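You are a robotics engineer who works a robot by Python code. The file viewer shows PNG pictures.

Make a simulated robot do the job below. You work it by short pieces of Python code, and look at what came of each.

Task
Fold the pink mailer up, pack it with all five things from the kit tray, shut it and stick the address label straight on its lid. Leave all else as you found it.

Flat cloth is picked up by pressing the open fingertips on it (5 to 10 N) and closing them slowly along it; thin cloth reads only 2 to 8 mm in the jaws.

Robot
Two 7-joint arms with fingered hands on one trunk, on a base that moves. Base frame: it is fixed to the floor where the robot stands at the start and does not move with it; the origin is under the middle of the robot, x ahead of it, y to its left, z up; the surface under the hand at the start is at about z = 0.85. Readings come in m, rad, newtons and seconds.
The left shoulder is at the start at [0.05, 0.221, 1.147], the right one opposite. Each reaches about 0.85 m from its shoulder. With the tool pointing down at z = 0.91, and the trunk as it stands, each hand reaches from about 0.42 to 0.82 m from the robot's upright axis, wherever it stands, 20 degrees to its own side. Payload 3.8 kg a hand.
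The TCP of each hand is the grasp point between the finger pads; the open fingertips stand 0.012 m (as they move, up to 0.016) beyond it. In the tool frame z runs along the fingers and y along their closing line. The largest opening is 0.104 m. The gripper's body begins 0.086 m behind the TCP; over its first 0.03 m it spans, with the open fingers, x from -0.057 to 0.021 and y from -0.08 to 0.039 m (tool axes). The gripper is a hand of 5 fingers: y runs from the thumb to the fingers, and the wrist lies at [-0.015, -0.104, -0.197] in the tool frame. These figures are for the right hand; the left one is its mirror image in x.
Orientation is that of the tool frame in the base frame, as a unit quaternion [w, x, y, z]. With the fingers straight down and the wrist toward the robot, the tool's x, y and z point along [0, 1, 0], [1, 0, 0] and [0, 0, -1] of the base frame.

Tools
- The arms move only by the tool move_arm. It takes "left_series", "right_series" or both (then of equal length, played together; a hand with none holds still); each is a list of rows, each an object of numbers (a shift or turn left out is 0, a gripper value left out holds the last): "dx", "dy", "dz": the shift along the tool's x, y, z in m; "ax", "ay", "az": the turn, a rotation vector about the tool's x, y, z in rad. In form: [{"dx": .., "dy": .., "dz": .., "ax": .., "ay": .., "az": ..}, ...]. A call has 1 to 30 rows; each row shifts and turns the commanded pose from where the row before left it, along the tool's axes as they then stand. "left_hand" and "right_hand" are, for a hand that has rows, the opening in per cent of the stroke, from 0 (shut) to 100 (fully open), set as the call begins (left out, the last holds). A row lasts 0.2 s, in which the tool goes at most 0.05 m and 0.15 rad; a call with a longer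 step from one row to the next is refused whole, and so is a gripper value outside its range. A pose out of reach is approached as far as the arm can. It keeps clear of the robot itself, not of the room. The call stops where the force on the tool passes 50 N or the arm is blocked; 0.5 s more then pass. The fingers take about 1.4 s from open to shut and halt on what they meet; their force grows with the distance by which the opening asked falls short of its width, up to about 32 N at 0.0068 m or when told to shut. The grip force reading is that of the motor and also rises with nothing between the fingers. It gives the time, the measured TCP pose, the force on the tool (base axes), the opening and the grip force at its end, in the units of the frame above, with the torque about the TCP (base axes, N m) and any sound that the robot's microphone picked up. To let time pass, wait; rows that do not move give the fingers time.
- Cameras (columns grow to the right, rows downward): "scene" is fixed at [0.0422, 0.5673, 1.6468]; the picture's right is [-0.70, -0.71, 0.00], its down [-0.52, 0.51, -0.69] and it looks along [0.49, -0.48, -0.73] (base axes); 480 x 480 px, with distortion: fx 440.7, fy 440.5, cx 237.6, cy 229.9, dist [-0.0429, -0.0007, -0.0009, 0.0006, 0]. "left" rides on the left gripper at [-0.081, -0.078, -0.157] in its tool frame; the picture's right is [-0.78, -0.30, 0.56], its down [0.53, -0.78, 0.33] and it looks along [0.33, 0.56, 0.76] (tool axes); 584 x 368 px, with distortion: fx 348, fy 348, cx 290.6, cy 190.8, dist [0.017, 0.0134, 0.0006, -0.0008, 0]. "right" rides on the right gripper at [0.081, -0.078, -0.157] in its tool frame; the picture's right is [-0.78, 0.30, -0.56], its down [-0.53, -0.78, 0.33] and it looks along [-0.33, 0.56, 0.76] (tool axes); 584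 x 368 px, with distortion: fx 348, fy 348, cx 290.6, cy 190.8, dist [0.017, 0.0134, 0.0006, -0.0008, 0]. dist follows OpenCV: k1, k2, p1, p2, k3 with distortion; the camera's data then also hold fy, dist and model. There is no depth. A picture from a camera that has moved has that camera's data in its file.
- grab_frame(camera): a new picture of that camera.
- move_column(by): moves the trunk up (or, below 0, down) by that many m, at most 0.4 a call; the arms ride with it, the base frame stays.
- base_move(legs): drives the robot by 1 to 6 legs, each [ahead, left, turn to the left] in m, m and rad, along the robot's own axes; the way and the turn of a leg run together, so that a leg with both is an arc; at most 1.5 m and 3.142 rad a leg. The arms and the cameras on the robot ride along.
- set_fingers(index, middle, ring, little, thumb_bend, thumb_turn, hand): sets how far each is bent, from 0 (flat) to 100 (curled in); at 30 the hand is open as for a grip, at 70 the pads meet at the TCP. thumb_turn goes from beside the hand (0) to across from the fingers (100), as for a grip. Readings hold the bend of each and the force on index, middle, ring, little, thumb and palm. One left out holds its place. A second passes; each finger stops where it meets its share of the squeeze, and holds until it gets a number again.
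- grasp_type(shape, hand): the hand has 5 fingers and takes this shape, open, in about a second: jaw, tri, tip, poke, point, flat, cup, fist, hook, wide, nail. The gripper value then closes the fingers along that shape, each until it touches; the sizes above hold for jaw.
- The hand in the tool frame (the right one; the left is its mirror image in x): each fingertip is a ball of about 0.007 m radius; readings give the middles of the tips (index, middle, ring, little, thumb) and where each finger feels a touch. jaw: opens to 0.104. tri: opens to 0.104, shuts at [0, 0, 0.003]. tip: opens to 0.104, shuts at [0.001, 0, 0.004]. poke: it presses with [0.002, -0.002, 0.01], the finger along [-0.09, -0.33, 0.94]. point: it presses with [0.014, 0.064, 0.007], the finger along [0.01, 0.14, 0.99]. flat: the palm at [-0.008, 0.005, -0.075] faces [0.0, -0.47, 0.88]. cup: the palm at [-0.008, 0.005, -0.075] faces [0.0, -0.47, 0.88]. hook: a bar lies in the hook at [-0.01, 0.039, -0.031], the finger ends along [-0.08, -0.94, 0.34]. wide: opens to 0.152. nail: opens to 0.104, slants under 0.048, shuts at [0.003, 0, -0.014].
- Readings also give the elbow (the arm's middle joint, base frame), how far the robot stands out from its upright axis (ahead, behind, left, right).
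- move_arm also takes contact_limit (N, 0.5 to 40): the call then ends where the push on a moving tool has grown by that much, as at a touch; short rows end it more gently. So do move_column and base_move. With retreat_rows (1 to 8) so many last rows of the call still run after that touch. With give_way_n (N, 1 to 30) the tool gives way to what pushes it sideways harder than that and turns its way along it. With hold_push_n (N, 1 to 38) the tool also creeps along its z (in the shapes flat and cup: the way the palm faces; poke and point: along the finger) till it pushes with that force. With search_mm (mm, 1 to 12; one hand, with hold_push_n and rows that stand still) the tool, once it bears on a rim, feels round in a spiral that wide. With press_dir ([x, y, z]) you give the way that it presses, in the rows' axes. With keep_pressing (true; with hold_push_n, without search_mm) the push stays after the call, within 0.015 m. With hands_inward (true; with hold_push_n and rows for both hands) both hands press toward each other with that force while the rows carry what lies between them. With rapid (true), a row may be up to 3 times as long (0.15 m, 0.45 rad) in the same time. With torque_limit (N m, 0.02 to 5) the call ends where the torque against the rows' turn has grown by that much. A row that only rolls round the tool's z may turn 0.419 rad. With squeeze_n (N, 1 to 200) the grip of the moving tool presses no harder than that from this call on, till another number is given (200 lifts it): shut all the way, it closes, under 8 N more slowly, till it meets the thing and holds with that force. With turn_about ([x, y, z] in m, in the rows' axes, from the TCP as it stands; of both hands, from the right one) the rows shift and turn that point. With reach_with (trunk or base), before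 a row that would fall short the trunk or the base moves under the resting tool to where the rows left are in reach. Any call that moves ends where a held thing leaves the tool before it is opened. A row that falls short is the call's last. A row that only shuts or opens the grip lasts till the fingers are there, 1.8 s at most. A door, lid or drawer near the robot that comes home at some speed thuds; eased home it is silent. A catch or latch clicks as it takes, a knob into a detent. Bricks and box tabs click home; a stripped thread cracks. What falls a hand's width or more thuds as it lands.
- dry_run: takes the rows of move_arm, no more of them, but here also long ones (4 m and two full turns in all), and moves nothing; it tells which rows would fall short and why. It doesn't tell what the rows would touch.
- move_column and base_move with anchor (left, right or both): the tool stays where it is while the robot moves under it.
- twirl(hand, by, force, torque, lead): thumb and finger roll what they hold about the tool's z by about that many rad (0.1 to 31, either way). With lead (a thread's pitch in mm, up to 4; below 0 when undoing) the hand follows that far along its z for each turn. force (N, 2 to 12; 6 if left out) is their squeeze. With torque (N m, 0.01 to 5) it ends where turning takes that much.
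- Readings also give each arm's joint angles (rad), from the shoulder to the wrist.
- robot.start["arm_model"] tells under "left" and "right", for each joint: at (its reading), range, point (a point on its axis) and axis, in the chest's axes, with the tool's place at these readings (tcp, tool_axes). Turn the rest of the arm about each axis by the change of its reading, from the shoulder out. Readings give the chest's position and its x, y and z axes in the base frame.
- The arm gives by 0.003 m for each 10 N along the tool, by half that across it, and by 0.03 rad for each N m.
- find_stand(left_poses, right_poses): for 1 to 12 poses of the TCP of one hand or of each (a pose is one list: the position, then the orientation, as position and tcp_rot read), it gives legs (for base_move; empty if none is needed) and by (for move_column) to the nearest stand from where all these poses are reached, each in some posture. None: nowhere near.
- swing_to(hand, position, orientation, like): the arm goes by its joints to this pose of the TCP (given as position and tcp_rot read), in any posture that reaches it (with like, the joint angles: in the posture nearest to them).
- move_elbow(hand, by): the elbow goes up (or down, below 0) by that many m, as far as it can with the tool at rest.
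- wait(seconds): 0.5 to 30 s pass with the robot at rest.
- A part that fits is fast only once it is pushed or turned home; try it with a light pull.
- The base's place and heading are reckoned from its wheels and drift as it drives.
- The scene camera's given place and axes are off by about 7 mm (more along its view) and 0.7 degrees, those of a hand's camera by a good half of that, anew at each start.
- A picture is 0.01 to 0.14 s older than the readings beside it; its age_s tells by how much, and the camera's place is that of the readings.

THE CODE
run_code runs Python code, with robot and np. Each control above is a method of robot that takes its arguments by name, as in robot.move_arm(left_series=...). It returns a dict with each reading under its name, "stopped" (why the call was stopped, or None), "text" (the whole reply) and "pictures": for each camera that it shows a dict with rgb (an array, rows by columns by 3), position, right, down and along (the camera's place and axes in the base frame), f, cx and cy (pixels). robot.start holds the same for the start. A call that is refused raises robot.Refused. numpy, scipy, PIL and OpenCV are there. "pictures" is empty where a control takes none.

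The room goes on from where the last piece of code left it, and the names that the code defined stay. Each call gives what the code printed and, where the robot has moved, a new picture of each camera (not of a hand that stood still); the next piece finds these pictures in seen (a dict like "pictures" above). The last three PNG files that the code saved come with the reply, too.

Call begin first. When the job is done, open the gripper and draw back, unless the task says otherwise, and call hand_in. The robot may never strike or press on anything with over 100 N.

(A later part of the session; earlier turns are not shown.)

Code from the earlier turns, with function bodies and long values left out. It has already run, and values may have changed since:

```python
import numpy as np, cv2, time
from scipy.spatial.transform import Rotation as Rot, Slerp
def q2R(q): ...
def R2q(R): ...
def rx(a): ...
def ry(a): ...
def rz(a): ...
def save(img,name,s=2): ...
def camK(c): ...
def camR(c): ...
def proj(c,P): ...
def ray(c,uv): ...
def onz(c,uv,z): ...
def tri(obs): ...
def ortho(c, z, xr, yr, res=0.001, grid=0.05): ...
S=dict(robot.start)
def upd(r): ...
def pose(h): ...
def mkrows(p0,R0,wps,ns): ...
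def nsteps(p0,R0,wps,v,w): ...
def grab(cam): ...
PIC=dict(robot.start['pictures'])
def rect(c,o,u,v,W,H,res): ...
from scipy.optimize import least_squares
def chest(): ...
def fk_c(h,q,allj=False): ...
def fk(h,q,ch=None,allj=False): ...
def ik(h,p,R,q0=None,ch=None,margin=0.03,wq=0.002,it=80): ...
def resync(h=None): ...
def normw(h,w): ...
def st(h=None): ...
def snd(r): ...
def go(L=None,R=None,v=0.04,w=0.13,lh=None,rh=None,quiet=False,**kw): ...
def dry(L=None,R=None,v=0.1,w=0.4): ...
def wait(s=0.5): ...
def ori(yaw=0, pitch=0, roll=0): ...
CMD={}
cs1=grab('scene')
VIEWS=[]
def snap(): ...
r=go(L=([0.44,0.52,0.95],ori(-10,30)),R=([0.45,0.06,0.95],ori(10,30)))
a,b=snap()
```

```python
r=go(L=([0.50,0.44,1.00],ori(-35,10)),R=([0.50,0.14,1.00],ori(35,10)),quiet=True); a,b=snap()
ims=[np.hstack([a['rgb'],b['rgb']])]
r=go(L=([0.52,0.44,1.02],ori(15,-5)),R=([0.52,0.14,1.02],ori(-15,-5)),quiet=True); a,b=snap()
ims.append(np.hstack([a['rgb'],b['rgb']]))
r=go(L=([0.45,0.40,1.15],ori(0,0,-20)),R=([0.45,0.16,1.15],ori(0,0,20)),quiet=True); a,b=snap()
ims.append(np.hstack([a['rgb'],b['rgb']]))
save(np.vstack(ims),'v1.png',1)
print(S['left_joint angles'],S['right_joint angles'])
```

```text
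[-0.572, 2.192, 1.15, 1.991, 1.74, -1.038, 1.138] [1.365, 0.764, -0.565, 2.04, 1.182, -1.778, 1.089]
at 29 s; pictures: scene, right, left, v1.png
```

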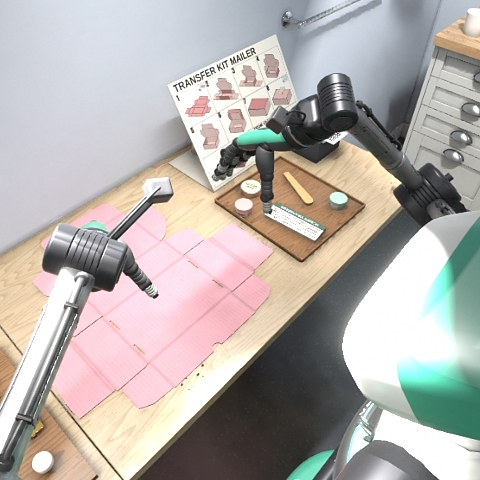

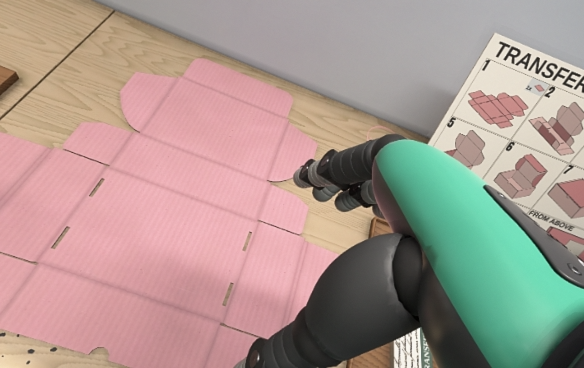

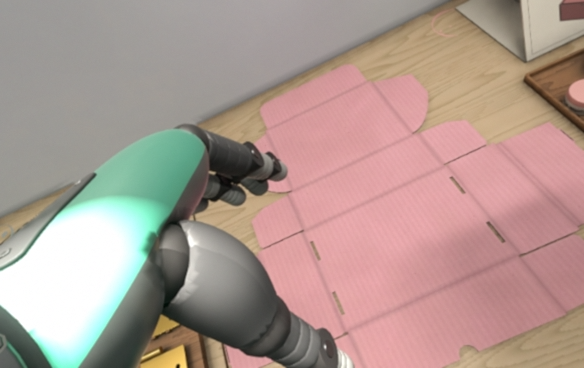

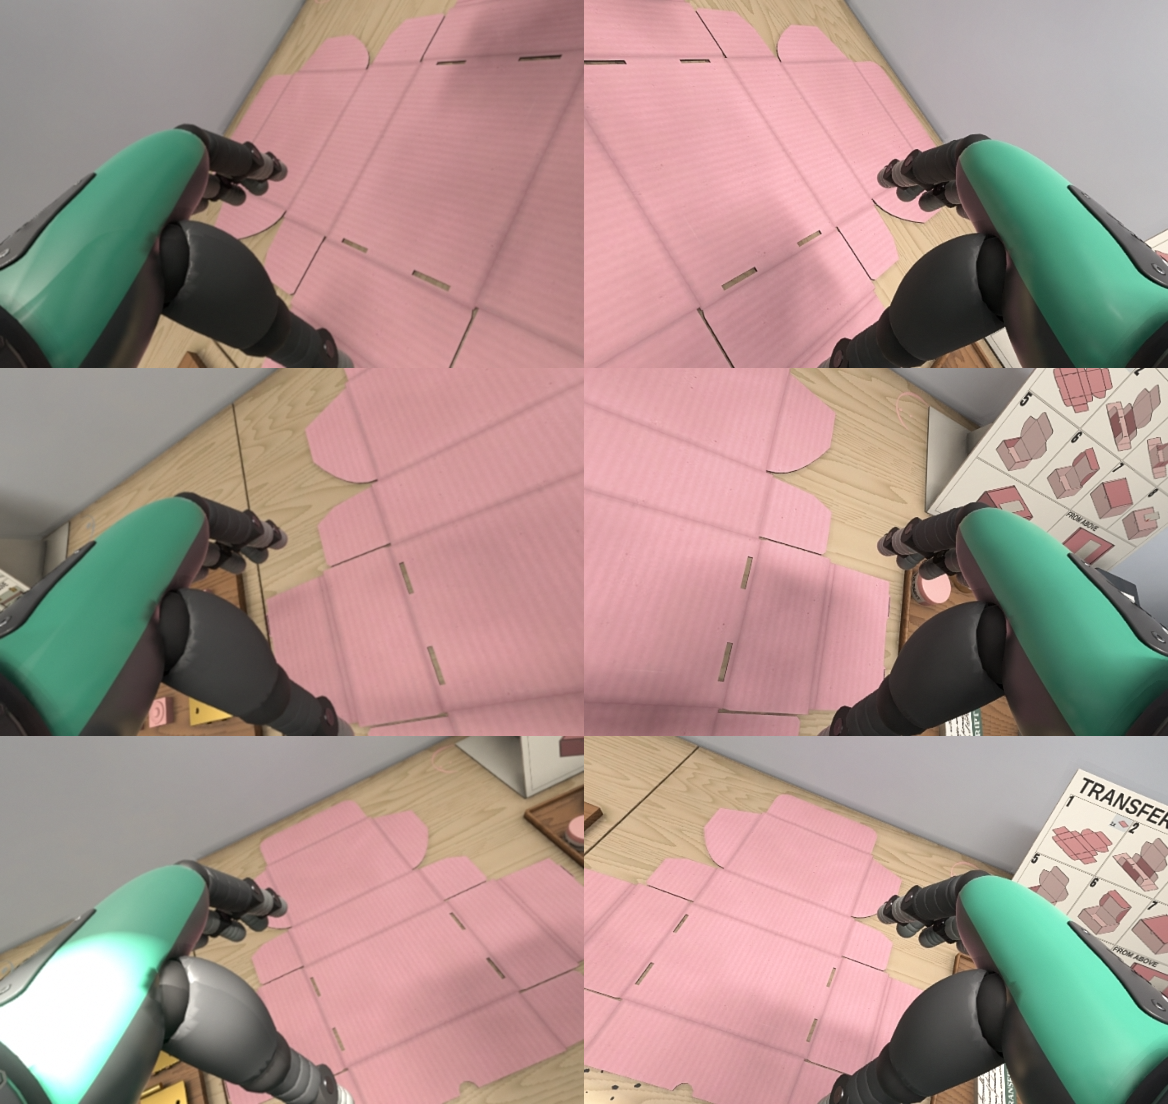

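```python
lib5=r'''
CAL={'left':np.zeros(6),'right':np.zeros(6),'scene':np.zeros(6)}
def cal(c,name,par=None):
    par=CAL[name] if par is None else par
    d=dict(c); R0=camR(c).T
    u,_,vt=np.linalg.svd(R0); R0=u@vt
    R1=R0@Rot.from_rotvec(par[3:]).as_matrix()
    d['position']=np.array(c['position'])+R0@par[:3]; d['right'],d['down'],d['along']=R1.T
    return d
def pinkness(im):
    im=im.astype(np.float32); return (im[...,0]+im[...,2]-2*im[...,1])/(im.sum(-1)+30)
def patch(c,P,half,res=0.0005):
    g=np.arange(half,-half-1e-9,-res); Y,X=np.meshgrid(P[1]+g,P[0]+g)
    uv=proj(c,np.c_[X.ravel(),Y.ravel(),np.full(X.size,P[2])]).astype(np.float32)
    H,W=c['rgb'].shape[:2]
    ok=(uv[:,0]>=0).all() and (uv[:,0]<W-1).all() and (uv[:,1]>=0).all() and (uv[:,1]<H-1).all()
    return cv2.remap(c['rgb'],uv[:,0].reshape(X.shape),uv[:,1].reshape(X.shape),cv2.INTER_CUBIC),ok
'''
open('lib5.py','w').write(lib5); exec(lib5)
cs1['hand']='scene'
ALL=VIEWS+[cs1]
ref=VIEWS[-1]; 
save(ortho(ref,0.8515,(0.28,0.95),(-0.05,0.62),res=0.0006),'o2.png',1)
save(ortho(VIEWS[-2],0.8515,(0.28,0.95),(-0.05,0.62),res=0.0006),'o1.png',1)
```

```text
at 29 s; pictures: o2.png, o1.png
```

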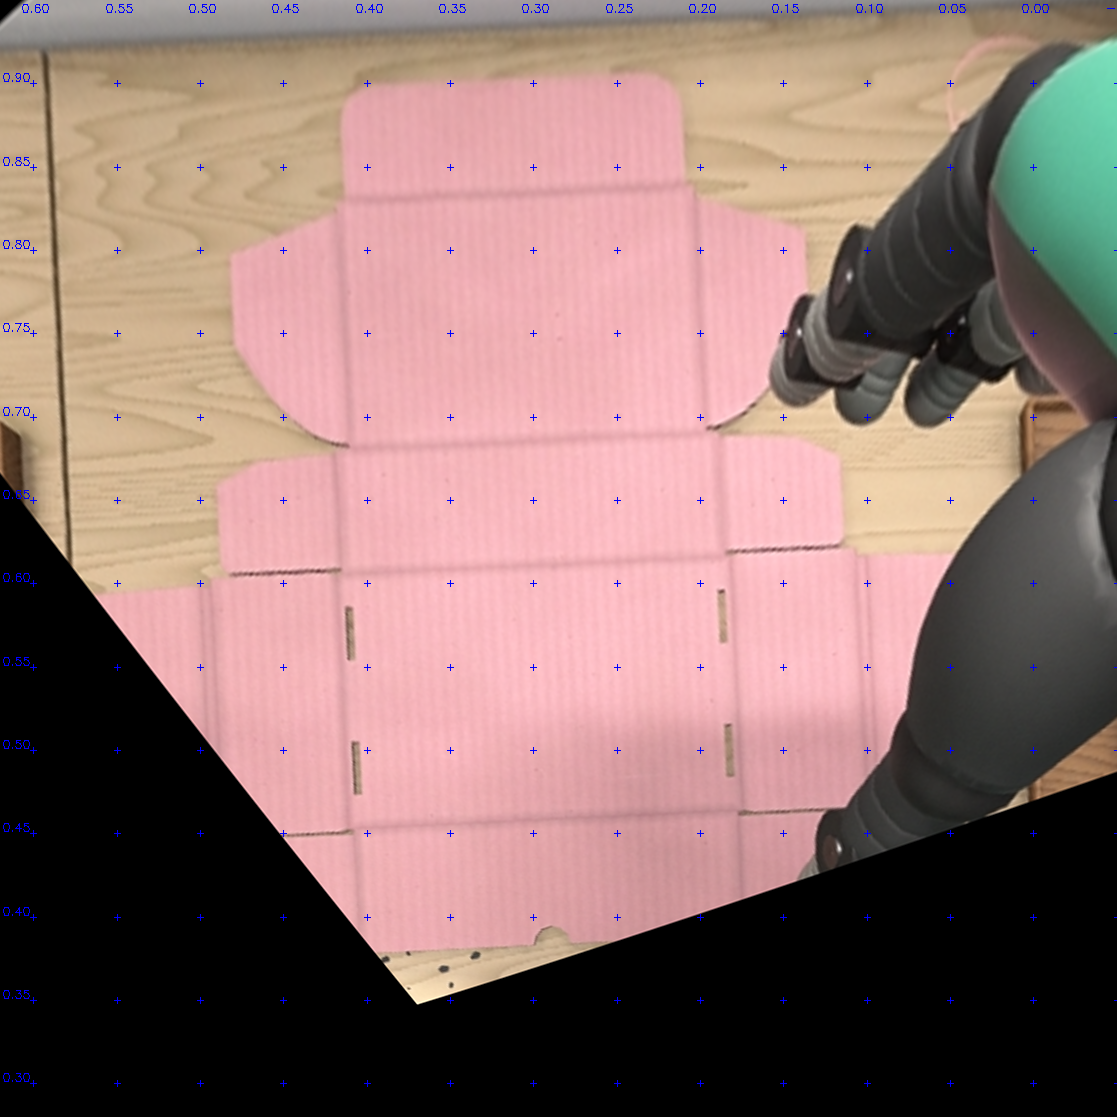

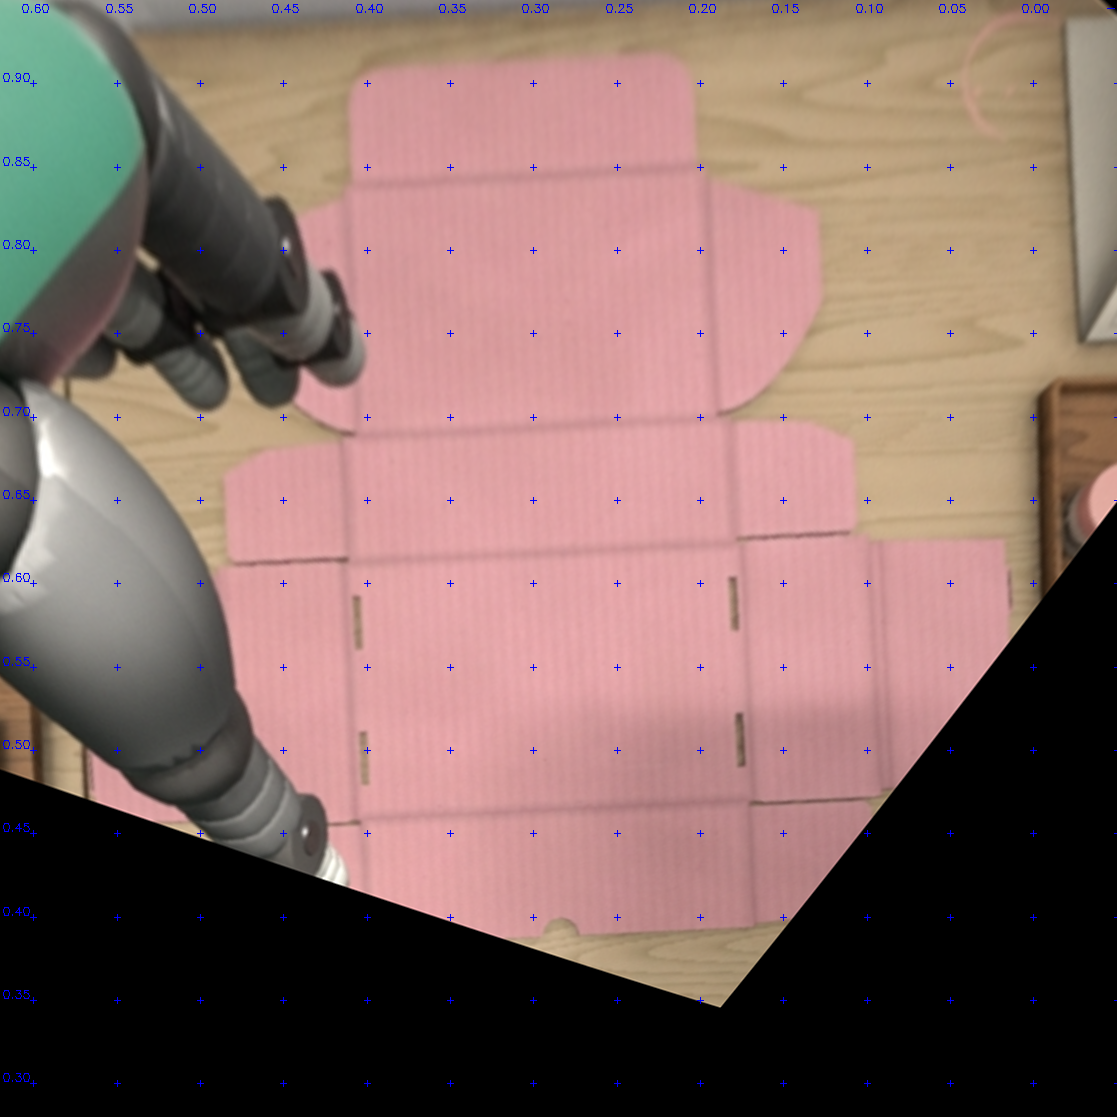

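```python
def px2xy(u,v): return np.array([0.95-v*0.0006,0.62-u*0.0006,0.8515])
F={'sLB':(350,633),'sLF':(357,767),'sRB':(722,615),'sRF':(729,750),'wL':(232,256),'wR':(803,228),'tL':(348,95),'tR':(675,82),
   'eL':(220,484),'eR':(838,455),'eL2':(225,575),'eR2':(845,548),'nL':(340,450),'nR':(715,432),'notch':(552,935),'tL2':(338,205),'tR2':(692,190)}
names=list(F); P0=np.array([px2xy(*F[n]) for n in names])
obs=[]
for j,n in enumerate(names):
    T,ok=patch(ref,P0[j],0.02 if n[0]=='s' else 0.014); T=pinkness(T)
    for i,c in enumerate(ALL):
        hf=0.02 if n[0]=='s' else 0.014
        I,ok=patch(c,P0[j],hf+0.016)
        m=cv2.matchTemplate(pinkness(I),T,cv2.TM_CCOEFF_NORMED)
        _,mx,_,loc=cv2.minMaxLoc(m)
        P=P0[j]+np.array([0.016-loc[1]*0.0005,0.016-loc[0]*0.0005,0])
        _,ok=patch(c,P,hf*0.9)
        if mx>0.8 and ok: obs.append((i,j,proj(c,P)[0],mx))
print(len(obs))
def resid(x):
    par={'left':x[:6],'right':x[6:12],'scene':x[12:18]}; z=x[18]; P=np.c_[x[19:].reshape(-1,2),np.full(len(names),z)]
    cs=[cal(c,c['hand'],par[c['hand']]) for c in ALL]
    r=[proj(cs[i],P[j])[0]-uv for i,j,uv,m in obs]
    pri=np.r_[x[:3]/0.004,x[3:6]/0.007,x[6:9]/0.004,x[9:12]/0.007,x[12:15]/0.01,x[15:18]/0.015]*0.7
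    return np.r_[np.ravel(r),pri]
x0=np.r_[np.zeros(18),0.8515,P0[:,:2].ravel()]
s=least_squares(resid,x0,loss='soft_l1',x_scale=0.001)
r=resid(s.x)[:2*len(obs)].reshape(-1,2); print(np.median(np.linalg.norm(r,axis=1)),np.sort(np.linalg.norm(r,axis=1))[-10:])
print(s.x[:19])
for n,p in zip(names,s.x[19:].reshape(-1,2)): print(n,p)
for i,c in enumerate(ALL): 
    rr=np.array([r[k] for k,o in enumerate(obs) if o[0]==i]); print(i,c['hand'],len(rr),rr.mean(0) if len(rr) else None)
CAL['left'],CAL['right'],CAL['scene']=s.x[:6].copy(),s.x[6:12].copy(),s.x[12:18].copy()
```

```text
138
0.478307133673347 [ 1.3567  1.3778  1.4084  1.4148  2.0718  4.075   4.3714  5.1638  8.2733 15.176 ]
[ 0.0015 -0.0013 -0.0001 -0.0022 -0.0062  0.0056  0.001  -0.0059 -0.0012 -0.0015  0.0076  0.0018 -0.0002 -0.0141  0.0064 -0.0033 -0.0023  0.0012  0.8552]
sLB [0.5766 0.4076]
sLF [0.4958 0.4034]
sRB [0.5868 0.1847]
sRF [0.5056 0.1811]
wL [0.8026 0.4769]
wR [0.8191 0.1351]
tL [0.8997 0.4075]
tR [0.9072 0.2116]
eL [0.6659 0.4842]
eR [0.6828 0.1148]
eL2 [0.611  0.4818]
eR2 [0.6268 0.1107]
nL [0.6861 0.4147]
nR [0.6967 0.1878]
notch [0.3944 0.2873]
tL2 [0.833  0.4143]
tR2 [0.8418 0.2016]
0 left 7 [ 0.239  -0.3311]
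1 right 7 [ 0.0534 -0.1611]
2 left 10 [-0.5116 -0.4033]
3 right 10 [ 0.7035 -0.1599]
4 left 10 [-0.3222 -0.0887]
5 right 9 [-0.6144  0.0007]
6 left 14 [0.5226 0.2655]
7 right 13 [0.8015 1.3132]
8 left 7 [-0.1242  0.4164]
9 right 6 [0.2068 0.0831]
10 left 16 [-0.0434  0.0182]
11 right 16 [-0.1415 -0.0698]
12 scene 13 [ 0.0364 -0.0026]
at 29 s; pictures: none, as the robot has not moved
```

```python
lib6=r'''
def grab(cam):
    r=robot.grab_frame(camera=cam); c=cal(r['pictures'][cam],cam); PIC[cam]=c; return c
BX=dict(c=np.array([0.5412,0.2942]),a=2.6,z=0.8552)
def B(x,y,z=0):
    v=rz(BX['a'])@np.array([x,y,0]); return np.array([BX['c'][0]+v[0],BX['c'][1]+v[1],BX['z']+z])
def toB(P):
    P=np.atleast_2d(P); d=P-np.array([BX['c'][0],BX['c'][1],BX['z']]); o=d@rz(BX['a']); return o if len(o)>1 else o[0]
def orthoB(c,z=0,xr=(-0.18,0.38),yr=(-0.3,0.3),res=0.0005,grid=0.02):
    d=dict(c); Rb=rz(BX['a']).T
    d['position']=toB(c['position']); d['right'],d['down'],d['along']=Rb@c['right'],Rb@c['down'],Rb@c['along']
    return ortho(d,z,xr,yr,res,grid)
'''
open('lib6.py','w').write(lib6); exec(lib6)
ims=[orthoB(cal(c,c['hand']),grid=0).astype(np.float32) for c in (VIEWS[2],VIEWS[3],VIEWS[10],VIEWS[11],cs1)]
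pk=[(pinkness(i)>0.06) for i in ims]
comp=np.zeros_like(ims[0])+120
for i,m in zip(ims[::-1],pk[::-1]): comp[m]=i[m]
comp=comp.astype(np.uint8)
for x in np.arange(-0.16,0.38,0.02):
    r_=int(round((0.38-x)/0.0005)); cv2.putText(comp,'%.2f'%x,(2,r_-2),0,0.4,(0,0,255),1)
    for y in np.arange(-0.28,0.3,0.02):
        cc=int(round((0.3-y)/0.0005)); cv2.drawMarker(comp,(cc,r_),(0,0,255),cv2.MARKER_CROSS,5,1)
for y in np.arange(-0.28,0.3,0.04): cv2.putText(comp,'%.2f'%y,(int(round((0.3-y)/0.0005))-12,12),0,0.4,(0,0,255),1)
save(comp,'comp.png',1)
r=upd(robot.grasp_type(shape='nail',hand='right')); print(r['right_fingertips'],r['right_bend'])
r=go(L=([0.50,0.45,1.00],ori(-30,35)),R=([0.55,0.27,1.02],ori(0,0)),rh=40)
wait(1.0); print(S['right_fingertips'],S['right_bend'],S['right_finger_gap'])
save(grab('left')['rgb'],'l.png',2.5)
```

```text
[[-0.0004, 0.0577, 0.0015], [-0.0091, -0.003, -0.0463], [-0.0258, -0.0075, -0.0483], [-0.0371, -0.0087, -0.0564], [-0.0003, -0.059, 0.0022]] [31.0, 92.0, 91.0, 93.0, 33.0, 97.0]
 err [ 2.3 -0.6  0.6] 0.5 deg | L p [0.5023 0.4494 1.0006] z [ 0.49 -0.28 -0.82] y [ 0.71 -0.41  0.57] F [-0.5, 0.5, -0.1] gap 0.1038 ff [0.0, 0.0, 0.0, 0.1, 0.0, 0.0]
 err [ 0.6  1.7 -1.4] 0.4 deg | R p [0.5506 0.2717 1.0186] z [ 0.01 -0.   -1.  ] y [ 1.   -0.    0.01] F [-0.3, -0.5, 0.2] gap 0.0414 ff [0.0, 0.0, 0.1, 0.0, 0.1, 0.1]
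[[0.0, 0.0279, -0.0135], [-0.0095, -0.0033, -0.0476], [-0.0243, -0.007, -0.0556], [-0.0368, -0.0078, -0.0607], [-0.0001, -0.0277, -0.0149]] [64.0, 93.0, 95.0, 96.0, 42.0, 100.0] 0.0414
at 34 s; pictures: scene, right, left, comp.png, l.png
```

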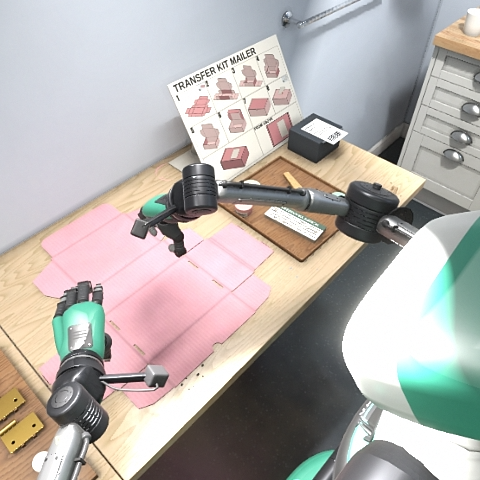

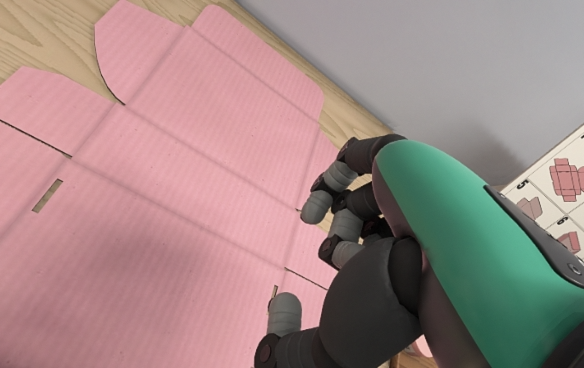

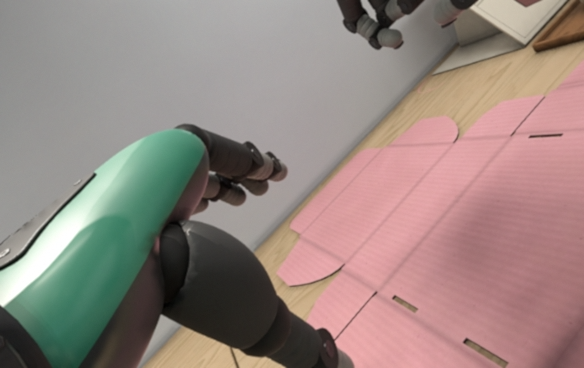

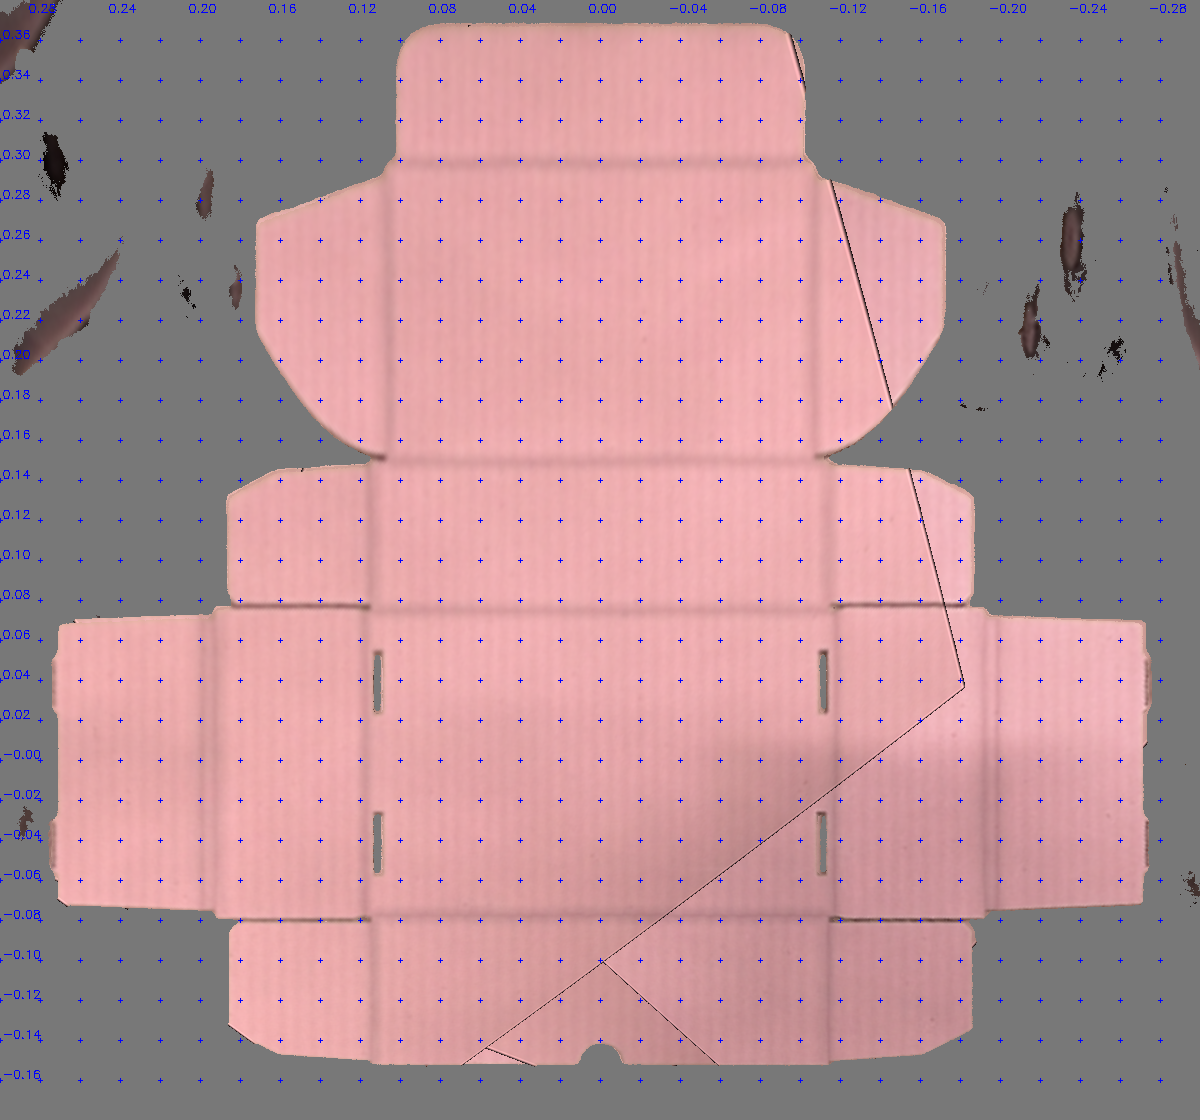

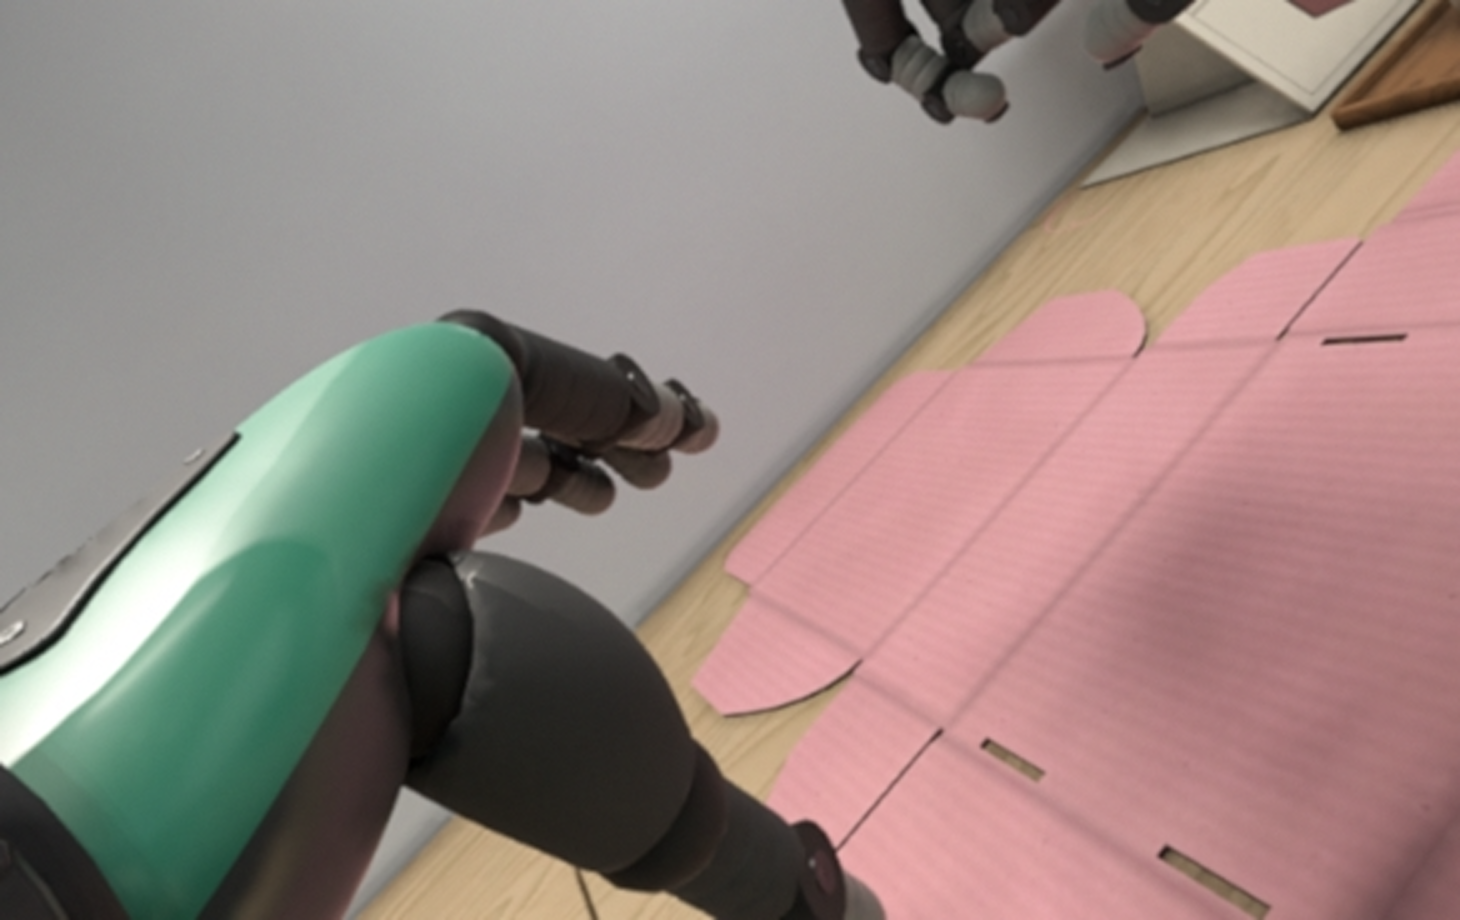

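```python
BX['c']=B(-0.001,0)[:2]
r=go(L=([0.47,0.40,1.03],ori(-65,45)),R=([0.56,0.22,1.00],ori(0,0)))
wait(0.5)
c=grab('left'); print(c['position'],proj(c,pose('right')[0]))
save(c['rgb'],'l.png',2.5)
```

```text
err [ 1.7 -0.4 -4.2] 0.4 deg | L p [0.4717 0.3996 1.0258] z [ 0.29 -0.65 -0.7 ] y [ 0.3  -0.64  0.71] F [-0.3, 0.2, 0.3] gap 0.1038 ff [0.0, 0.0, 0.0, 0.1, 0.0, 0.0]
 err [ 1.7  0.2 -0.4] 0.4 deg | R p [0.5617 0.2202 0.9996] z [ 0.01 -0.   -1.  ] y [ 1.   -0.    0.01] F [1.4, -0.3, -0.1] gap 0.0414 ff [0.0, 0.1, 0.0, 0.1, 0.0, 0.1]
[0.327  0.5158 1.0848] [[338.7457 189.9391]]
at 36 s; pictures: scene, right, left, l.png
```

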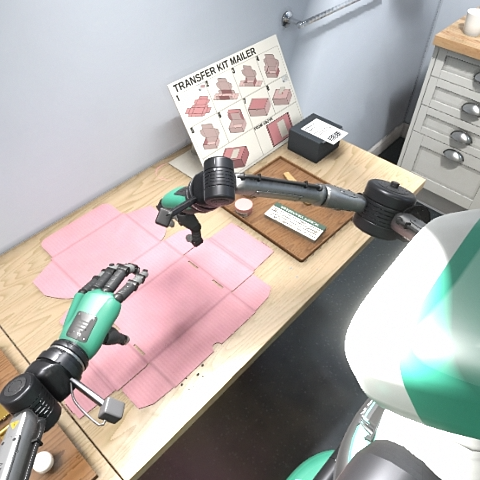

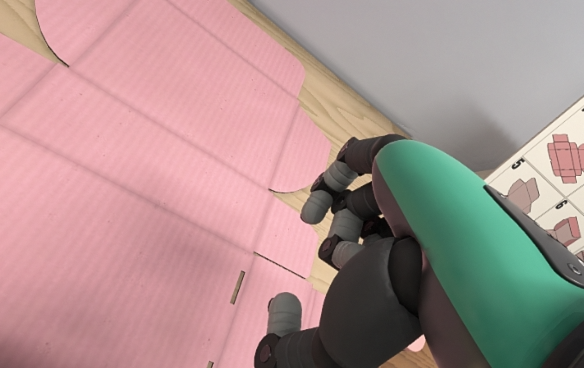

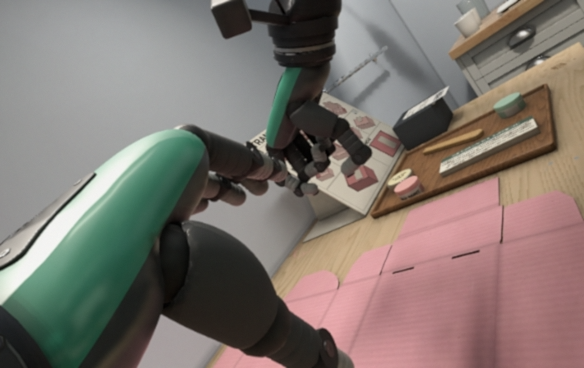

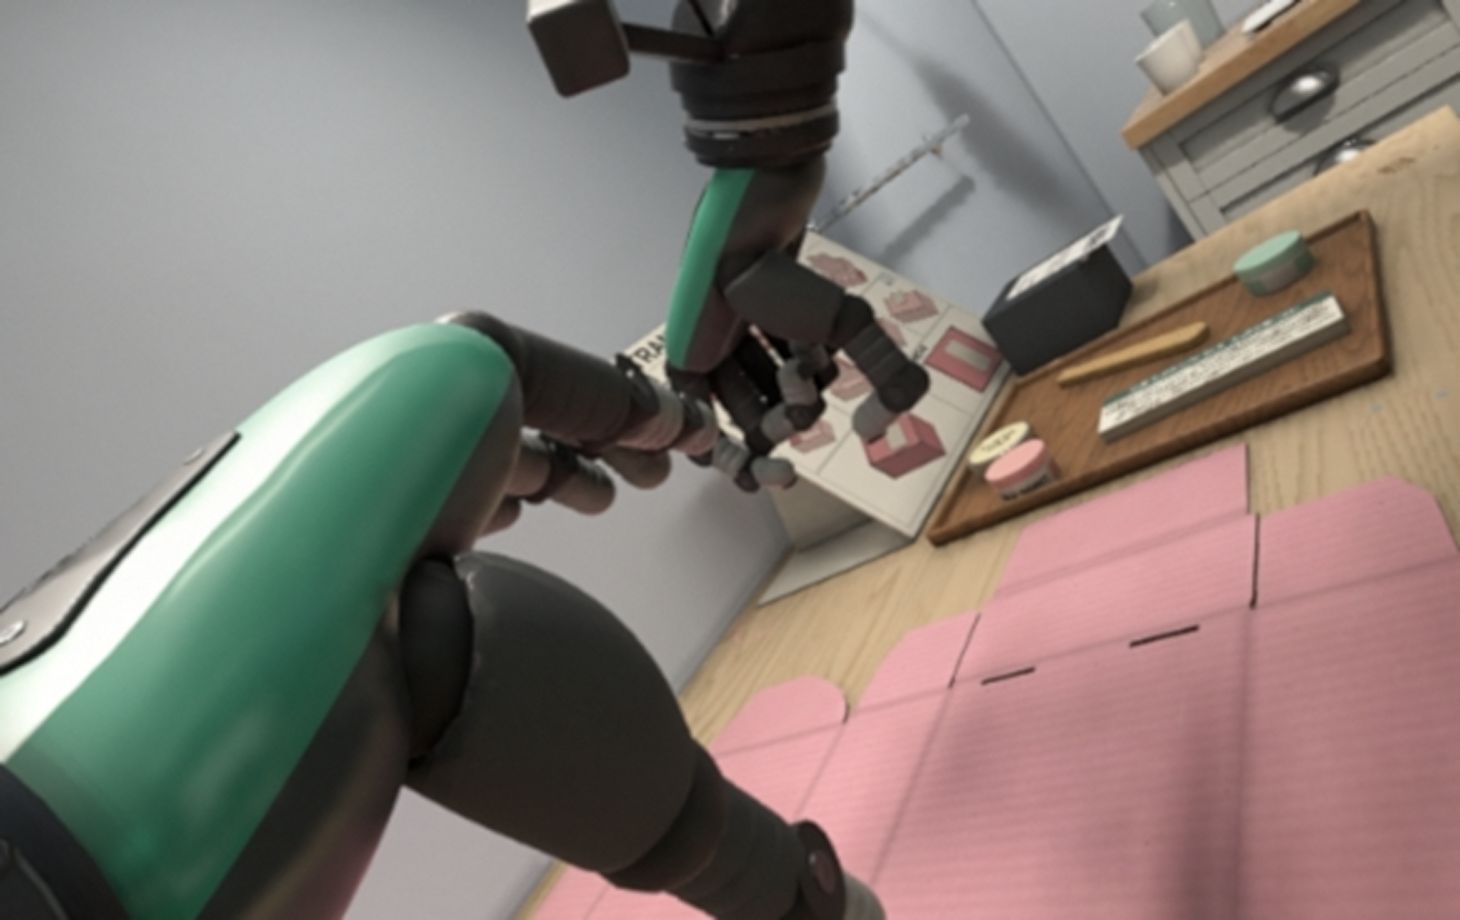

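```python
r=upd(robot.grasp_type(shape='fist',hand='left'))
r=go(R=([0.47,0.25,0.985],ori(28,0)))
def toolview(c,h,res=0.0006,x=0.0):
    p,R=pose(h)
    ys=np.arange(0.12,-0.15,-res); zs=np.arange(-0.2,0.03,res)
    Y,Z=np.meshgrid(ys,zs); P=p+np.c_[np.full(Y.size,x),Y.ravel(),Z.ravel()]@R.T
    uv=proj(c,P).astype(np.float32)
    im=cv2.remap(c['rgb'],uv[:,0].reshape(Y.shape),uv[:,1].reshape(Y.shape),cv2.INTER_CUBIC)
    im=(255*(im/255.)**0.6).astype(np.uint8)
    for y in np.arange(-0.14,0.12,0.02):
        for z in np.arange(-0.2,0.03,0.02):
            cv2.drawMarker(im,(int((0.12-y)/res),int((z+0.2)/res)),(255,0,0) if abs(y)<1e-6 or abs(z)<1e-6 else (0,0,255),cv2.MARKER_CROSS,5,1)
    for t in S[h+'_fingertips']:
        cv2.circle(im,(int((0.12-t[1])/res),int((t[2]+0.2)/res)),int(0.007/res),(0,255,0),1)
    return im
HS={}
def shot(name):
    wait(0.6); c=grab('left'); im=toolview(c,'right'); cv2.putText(im,name,(5,20),0,0.7,(255,255,0),2); HS[name]=(im,S['right_fingertips'],S['right_bend']); print(name,S['right_fingertips'],S['right_bend'])
shot('nail40')
def grip(h,val,n=1,**kw):
    r=upd(robot.move_arm(**{h+'_series':[{}]*n,h+'_hand':val},**kw)); snd(r); return r
def shape(h,s):
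    r=upd(robot.grasp_type(shape=s,hand=h)); snd(r); return r
grip('right',10); shot('nail10')
shape('right','jaw'); shot('jaw100')
grip('right',50); shot('jaw50')
grip('right',10); shot('jaw10')
shape('right','poke'); shot('poke')
shape('right','point'); shot('point')
shape('right','flat'); shot('flat')
shape('right','tip'); grip('right',30); shot('tip30')
L=[v[0] for v in HS.values()]
save(np.vstack([np.hstack(L[i:i+3]) for i in (0,3,6)]),'hs.png',1)
```

```text
err [ 2.7  2.4 -1. ] 0.3 deg | R p [0.4727 0.2524 0.984 ] z [ 0.  0. -1.] y [0.88 0.47 0.  ] F [0.1, -0.8, 0.3] gap 0.0414 ff [0.0, 0.1, 0.0, 0.0, 0.0, 0.0]
nail40 [[0.0, 0.0279, -0.0135], [-0.0095, -0.0033, -0.0476], [-0.0243, -0.007, -0.0556], [-0.0368, -0.0078, -0.0607], [-0.0001, -0.0277, -0.0149]] [64.0, 93.0, 95.0, 96.0, 42.0, 100.0]
nail10 [[0.0043, 0.0124, -0.014], [-0.0083, -0.0031, -0.0468], [-0.0243, -0.007, -0.0556], [-0.0364, -0.0081, -0.0614], [0.0037, -0.0135, -0.0152]] [74.0, 93.0, 95.0, 96.0, 50.0, 100.0]
jaw100 [[0.006, 0.0549, 0.004], [-0.0108, 0.0595, 0.0038], [-0.0269, 0.0596, -0.0001], [-0.0429, 0.0569, -0.0192], [-0.0007, -0.0588, 0.0024]] [32.0, 30.0, 30.0, 31.0, 30.0, 97.0]
jaw50 [[0.0052, 0.033, 0.0038], [-0.0109, 0.0336, 0.0045], [-0.0272, 0.0343, 0.001], [-0.0421, 0.0354, -0.0118], [0.0002, -0.0332, 0.0036]] [50.0, 50.0, 50.0, 50.0, 50.0, 100.0]
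jaw10 [[0.0055, 0.0121, 0.004], [-0.0103, 0.0119, 0.0042], [-0.0274, 0.0131, 0.0002], [-0.0428, 0.0156, -0.0116], [0.0004, -0.0139, 0.0024]] [66.0, 66.0, 66.0, 66.0, 66.0, 100.0]
poke [[0.0021, 0.0012, 0.0036], [-0.0097, -0.0041, -0.0472], [-0.0251, -0.0068, -0.055], [-0.0376, -0.0081, -0.0606], [0.007, -0.0023, -0.0411]] [71.0, 93.0, 95.0, 96.0, 100.0, 100.0]
point [[0.0142, 0.0625, -0.0005], [-0.01, -0.0068, -0.0574], [-0.0241, -0.0097, -0.0626], [-0.037, -0.0086, -0.0673], [0.0185, 0.0312, -0.0268]] [28.0, 100.0, 100.0, 100.0, 99.0, 87.0]
flat [[0.0118, 0.0958, -0.0242], [-0.0115, 0.1067, -0.0198], [-0.033, 0.0968, -0.0239], [-0.0548, 0.0727, -0.0327], [0.0402, 0.0569, -0.0476]] [0.0, 0.0, 0.0, 2.0, 32.0, 0.0]
tip30 [[-0.0001, 0.0218, 0.0036], [-0.0092, -0.0044, -0.048], [-0.0248, -0.0071, -0.0555], [-0.0358, -0.0086, -0.0618], [-0.0004, -0.0229, 0.0026]] [58.0, 93.0, 95.0, 96.0, 58.0, 100.0]
at 57 s; pictures: scene, right, left, hs.png
```

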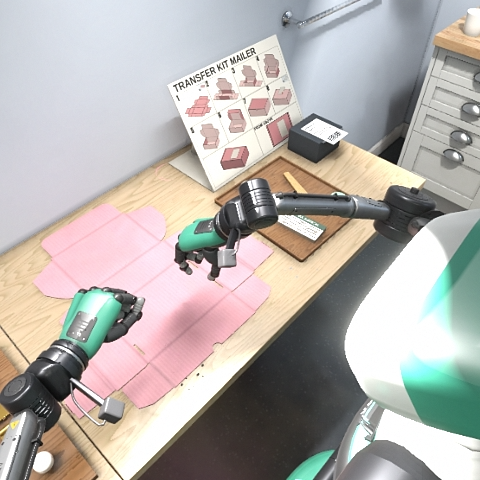

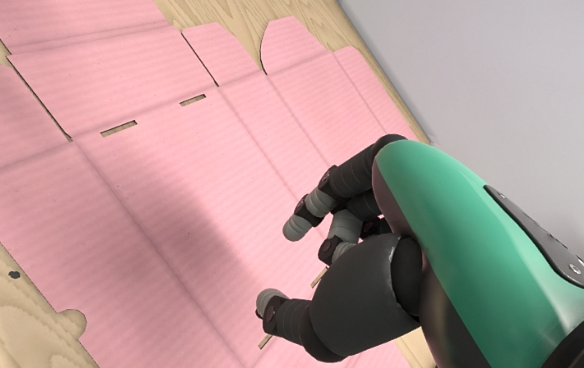

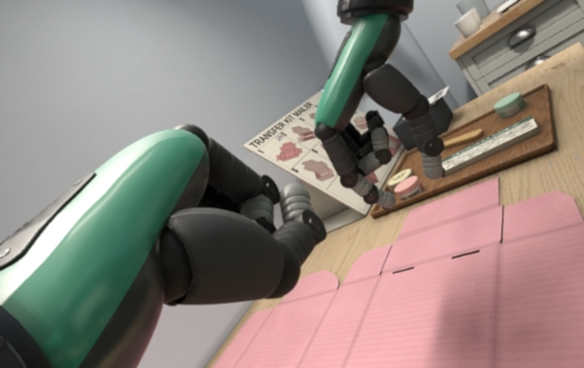

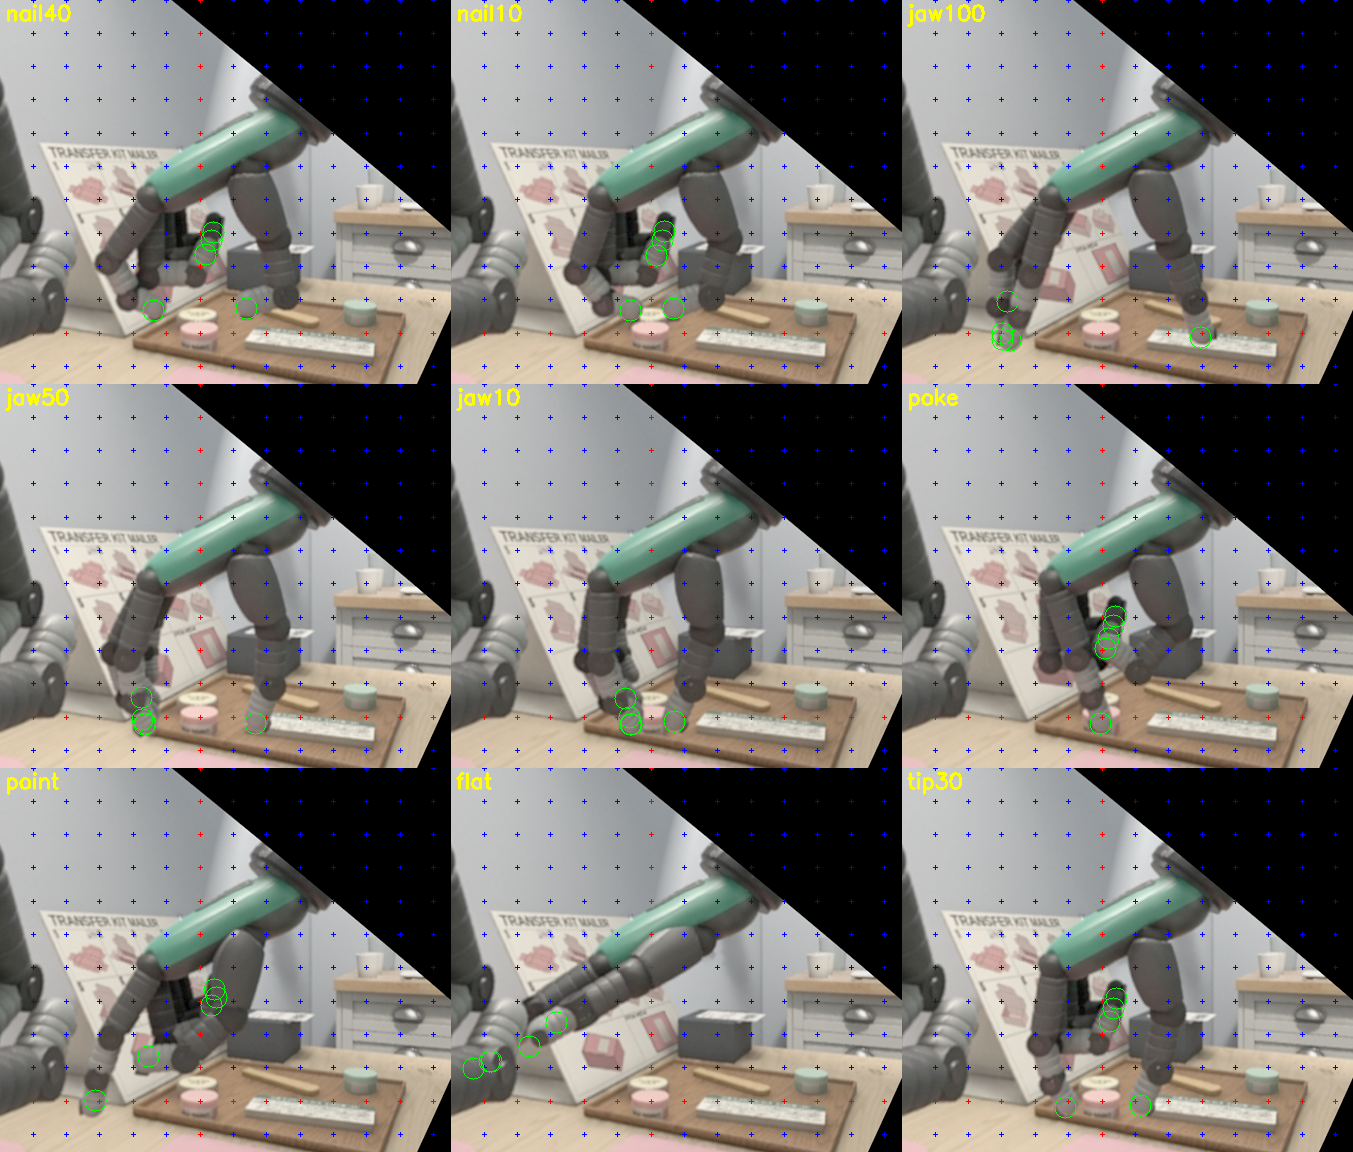

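```python
lib7=r'''
def grip(h,val,n=1,**kw):
    r=upd(robot.move_arm(**{h+'_series':[{}]*n,h+'_hand':val},**kw)); snd(r); return r
def shape(h,s):
    r=upd(robot.grasp_type(shape=s,hand=h)); snd(r); return r
def ob(yaw=0,pitch=0,roll=0): return ori(yaw+BX['a'],pitch,roll)
def tipl(h,i): return np.array(S[h+'_fingertips'][i])
def tips(h):
    p,R=pose(h); return toB(p+np.array(S[h+'_fingertips'])@R.T)
def at(P,R,off): return (np.array(P)-R@np.array(off),R)
def mv(h,w,**kw): return go(**{('L' if h=='left' else 'R'):w},**kw)
def rel(h,d,**kw):
    p,R=CMD[h]; return mv(h,(p+rz(BX['a'])@np.array(d),R),**kw)
def touch(h,d,lim=3,v=0.002):
    return rel(h,d,v=v,contact_limit=lim)
def look(*cams,s=2):
    for n in cams: save(grab(n)['rgb'],n+'.png',s)
def sc(box=(20,330,150,460),s=4):
    c=grab('scene'); save(c['rgb'][box[2]:box[3],box[0]:box[1]],'sc.png',s); return c
'''
open('lib7.py','w').write(lib7); exec(lib7)
shape('right','nail'); grip('right',40)
r=go(R=(B(-0.13,-0.08,0.10),ob(0,6)))
shape('left','jaw'); grip('left',40)
print(S['left_fingertips'])
dry(L=[(B(0.02,0.09,0.10),ob(-70,0)),(B(0.02,0.09,0.01),None)])
print(ik('left',B(0.02,0.09,0.01),ob(-70,0)), ik('left',B(0.02,0.09,0.01),ob(-70,0),q0=[1.0,0.5,-0.3,1.8,0.7,-1.8,0.4]))
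```

```text
err [-0.3  1.4  0.5] 0.5 deg | R p [0.4137 0.2097 0.9557] z [ 0.11  0.01 -0.99] y [0.99 0.05 0.11] F [0.1, 0.2, -0.6] gap 0.0418 ff [0.0, 0.1, 0.1, 0.1, 0.1, 0.0]
[[-0.0065, 0.024, 0.0047], [0.0115, 0.0259, 0.0036], [0.0277, 0.0289, 0.0007], [0.0436, 0.0299, -0.0112], [-0.0009, -0.0228, 0.0033]]
left hand would fall short: row 3 (row 3: joint 1, 2 at its end (1 is at the shoulder); short by 0.066 m and 0.0 rad; another posture of the arm reaches the last pose; with reach_with the robot looks for a place from which the rows are in reach)
left fingertips at the last pose, as now bent (base frame): [[0.561, 0.36, 0.86], [0.577, 0.365, 0.86], [0.594, 0.369, 0.864], [0.608, 0.374, 0.876], [0.548, 0.406, 0.861]]
(array([-1.1219,  2.5356,  0.8656,  1.4541, -0.6454,  0.5309,  2.2001]), np.float64(0.019311878301962616), np.float64(4.218610771679668)) (array([ 0.9801,  0.3265, -0.536 ,  1.2762,  1.094 , -1.4363, -0.7618]), np.float64(6.085212206805086e-05), np.float64(0.006994094396508677))
at 64 s; pictures: scene, right, left
```

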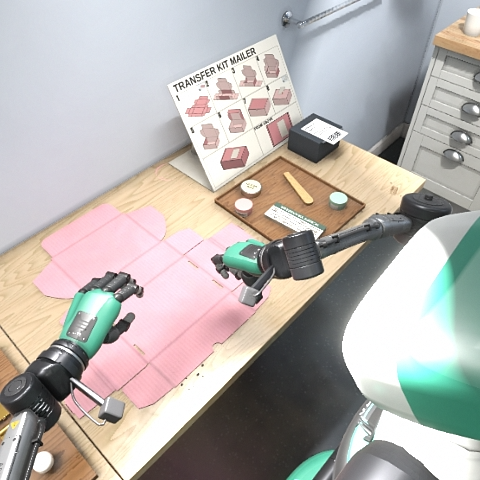

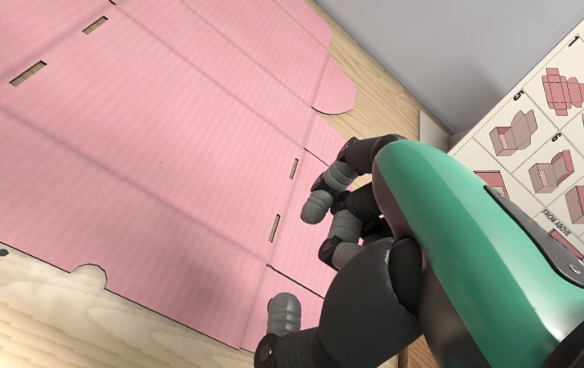

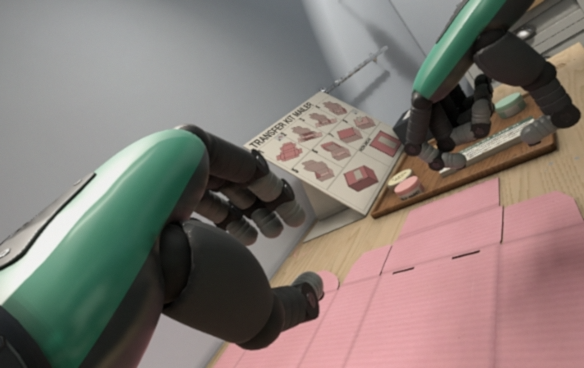

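```python
lib8=r'''
def swing(h,p,R,like=None):
    kw={} if like is None else {'like':[float(a) for a in like]}
    r=upd(robot.swing_to(hand=h,position=[float(a) for a in p],orientation=R2q(R),**kw)); snd(r)
    if r['stopped']: print('STOPPED',r['stopped'])
    e=pose(h)[0]-p
    CMD[h]=(np.array(p),R) if np.linalg.norm(e)<0.005 else pose(h)
    print('swing err',e*1000,S[h+'_joint angles']); return r
'''
open('lib8.py','w').write(lib8); exec(lib8)
print(S['left_joint angles'])
go(L=([0.52,0.52,1.10],ob(-30,25)),R=([0.45,0.10,1.0],ob(0,6)))
q,e,ea=ik('left',[0.54,0.50,1.10],ob(-30,15),q0=[1.0,0.5,-0.3,1.8,0.7,-1.8,0.4]); print(q,e,ea)
swing('left',np.array([0.54,0.50,1.10]),ob(-30,15),q)
```

```text
[-0.937, 1.993, 0.833, 1.906, 0.4, 0.524, 1.155]
 err [ 2.8 -0.9  0.5] 0.2 deg | L p [0.5228 0.5191 1.1005] z [ 0.37 -0.2  -0.91] y [ 0.8  -0.42  0.42] F [-0.5, -0.6, 0.2] gap 0.0407 ff [0.0, 0.0, 0.0, 0.1, 0.0, 0.0]
 err [3.  0.2 0.7] 0.4 deg | R p [0.453  0.1002 1.0007] z [ 0.11  0.01 -0.99] y [0.99 0.05 0.11] F [0.3, 0.7, 0.2] gap 0.0418 ff [0.0, 0.0, 0.0, 0.0, 0.0, 0.1]
[ 1.0287  0.5437 -0.1874  1.7952  0.9298 -1.5979 -0.0231] 1.0365404462566305e-05 0.0024227021267315355
swing err [1.5 0.4 0.5] [1.37, 1.004, -0.803, 1.801, 1.319, -1.176, 0.187]
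at 69 s; pictures: scene, right, left
```

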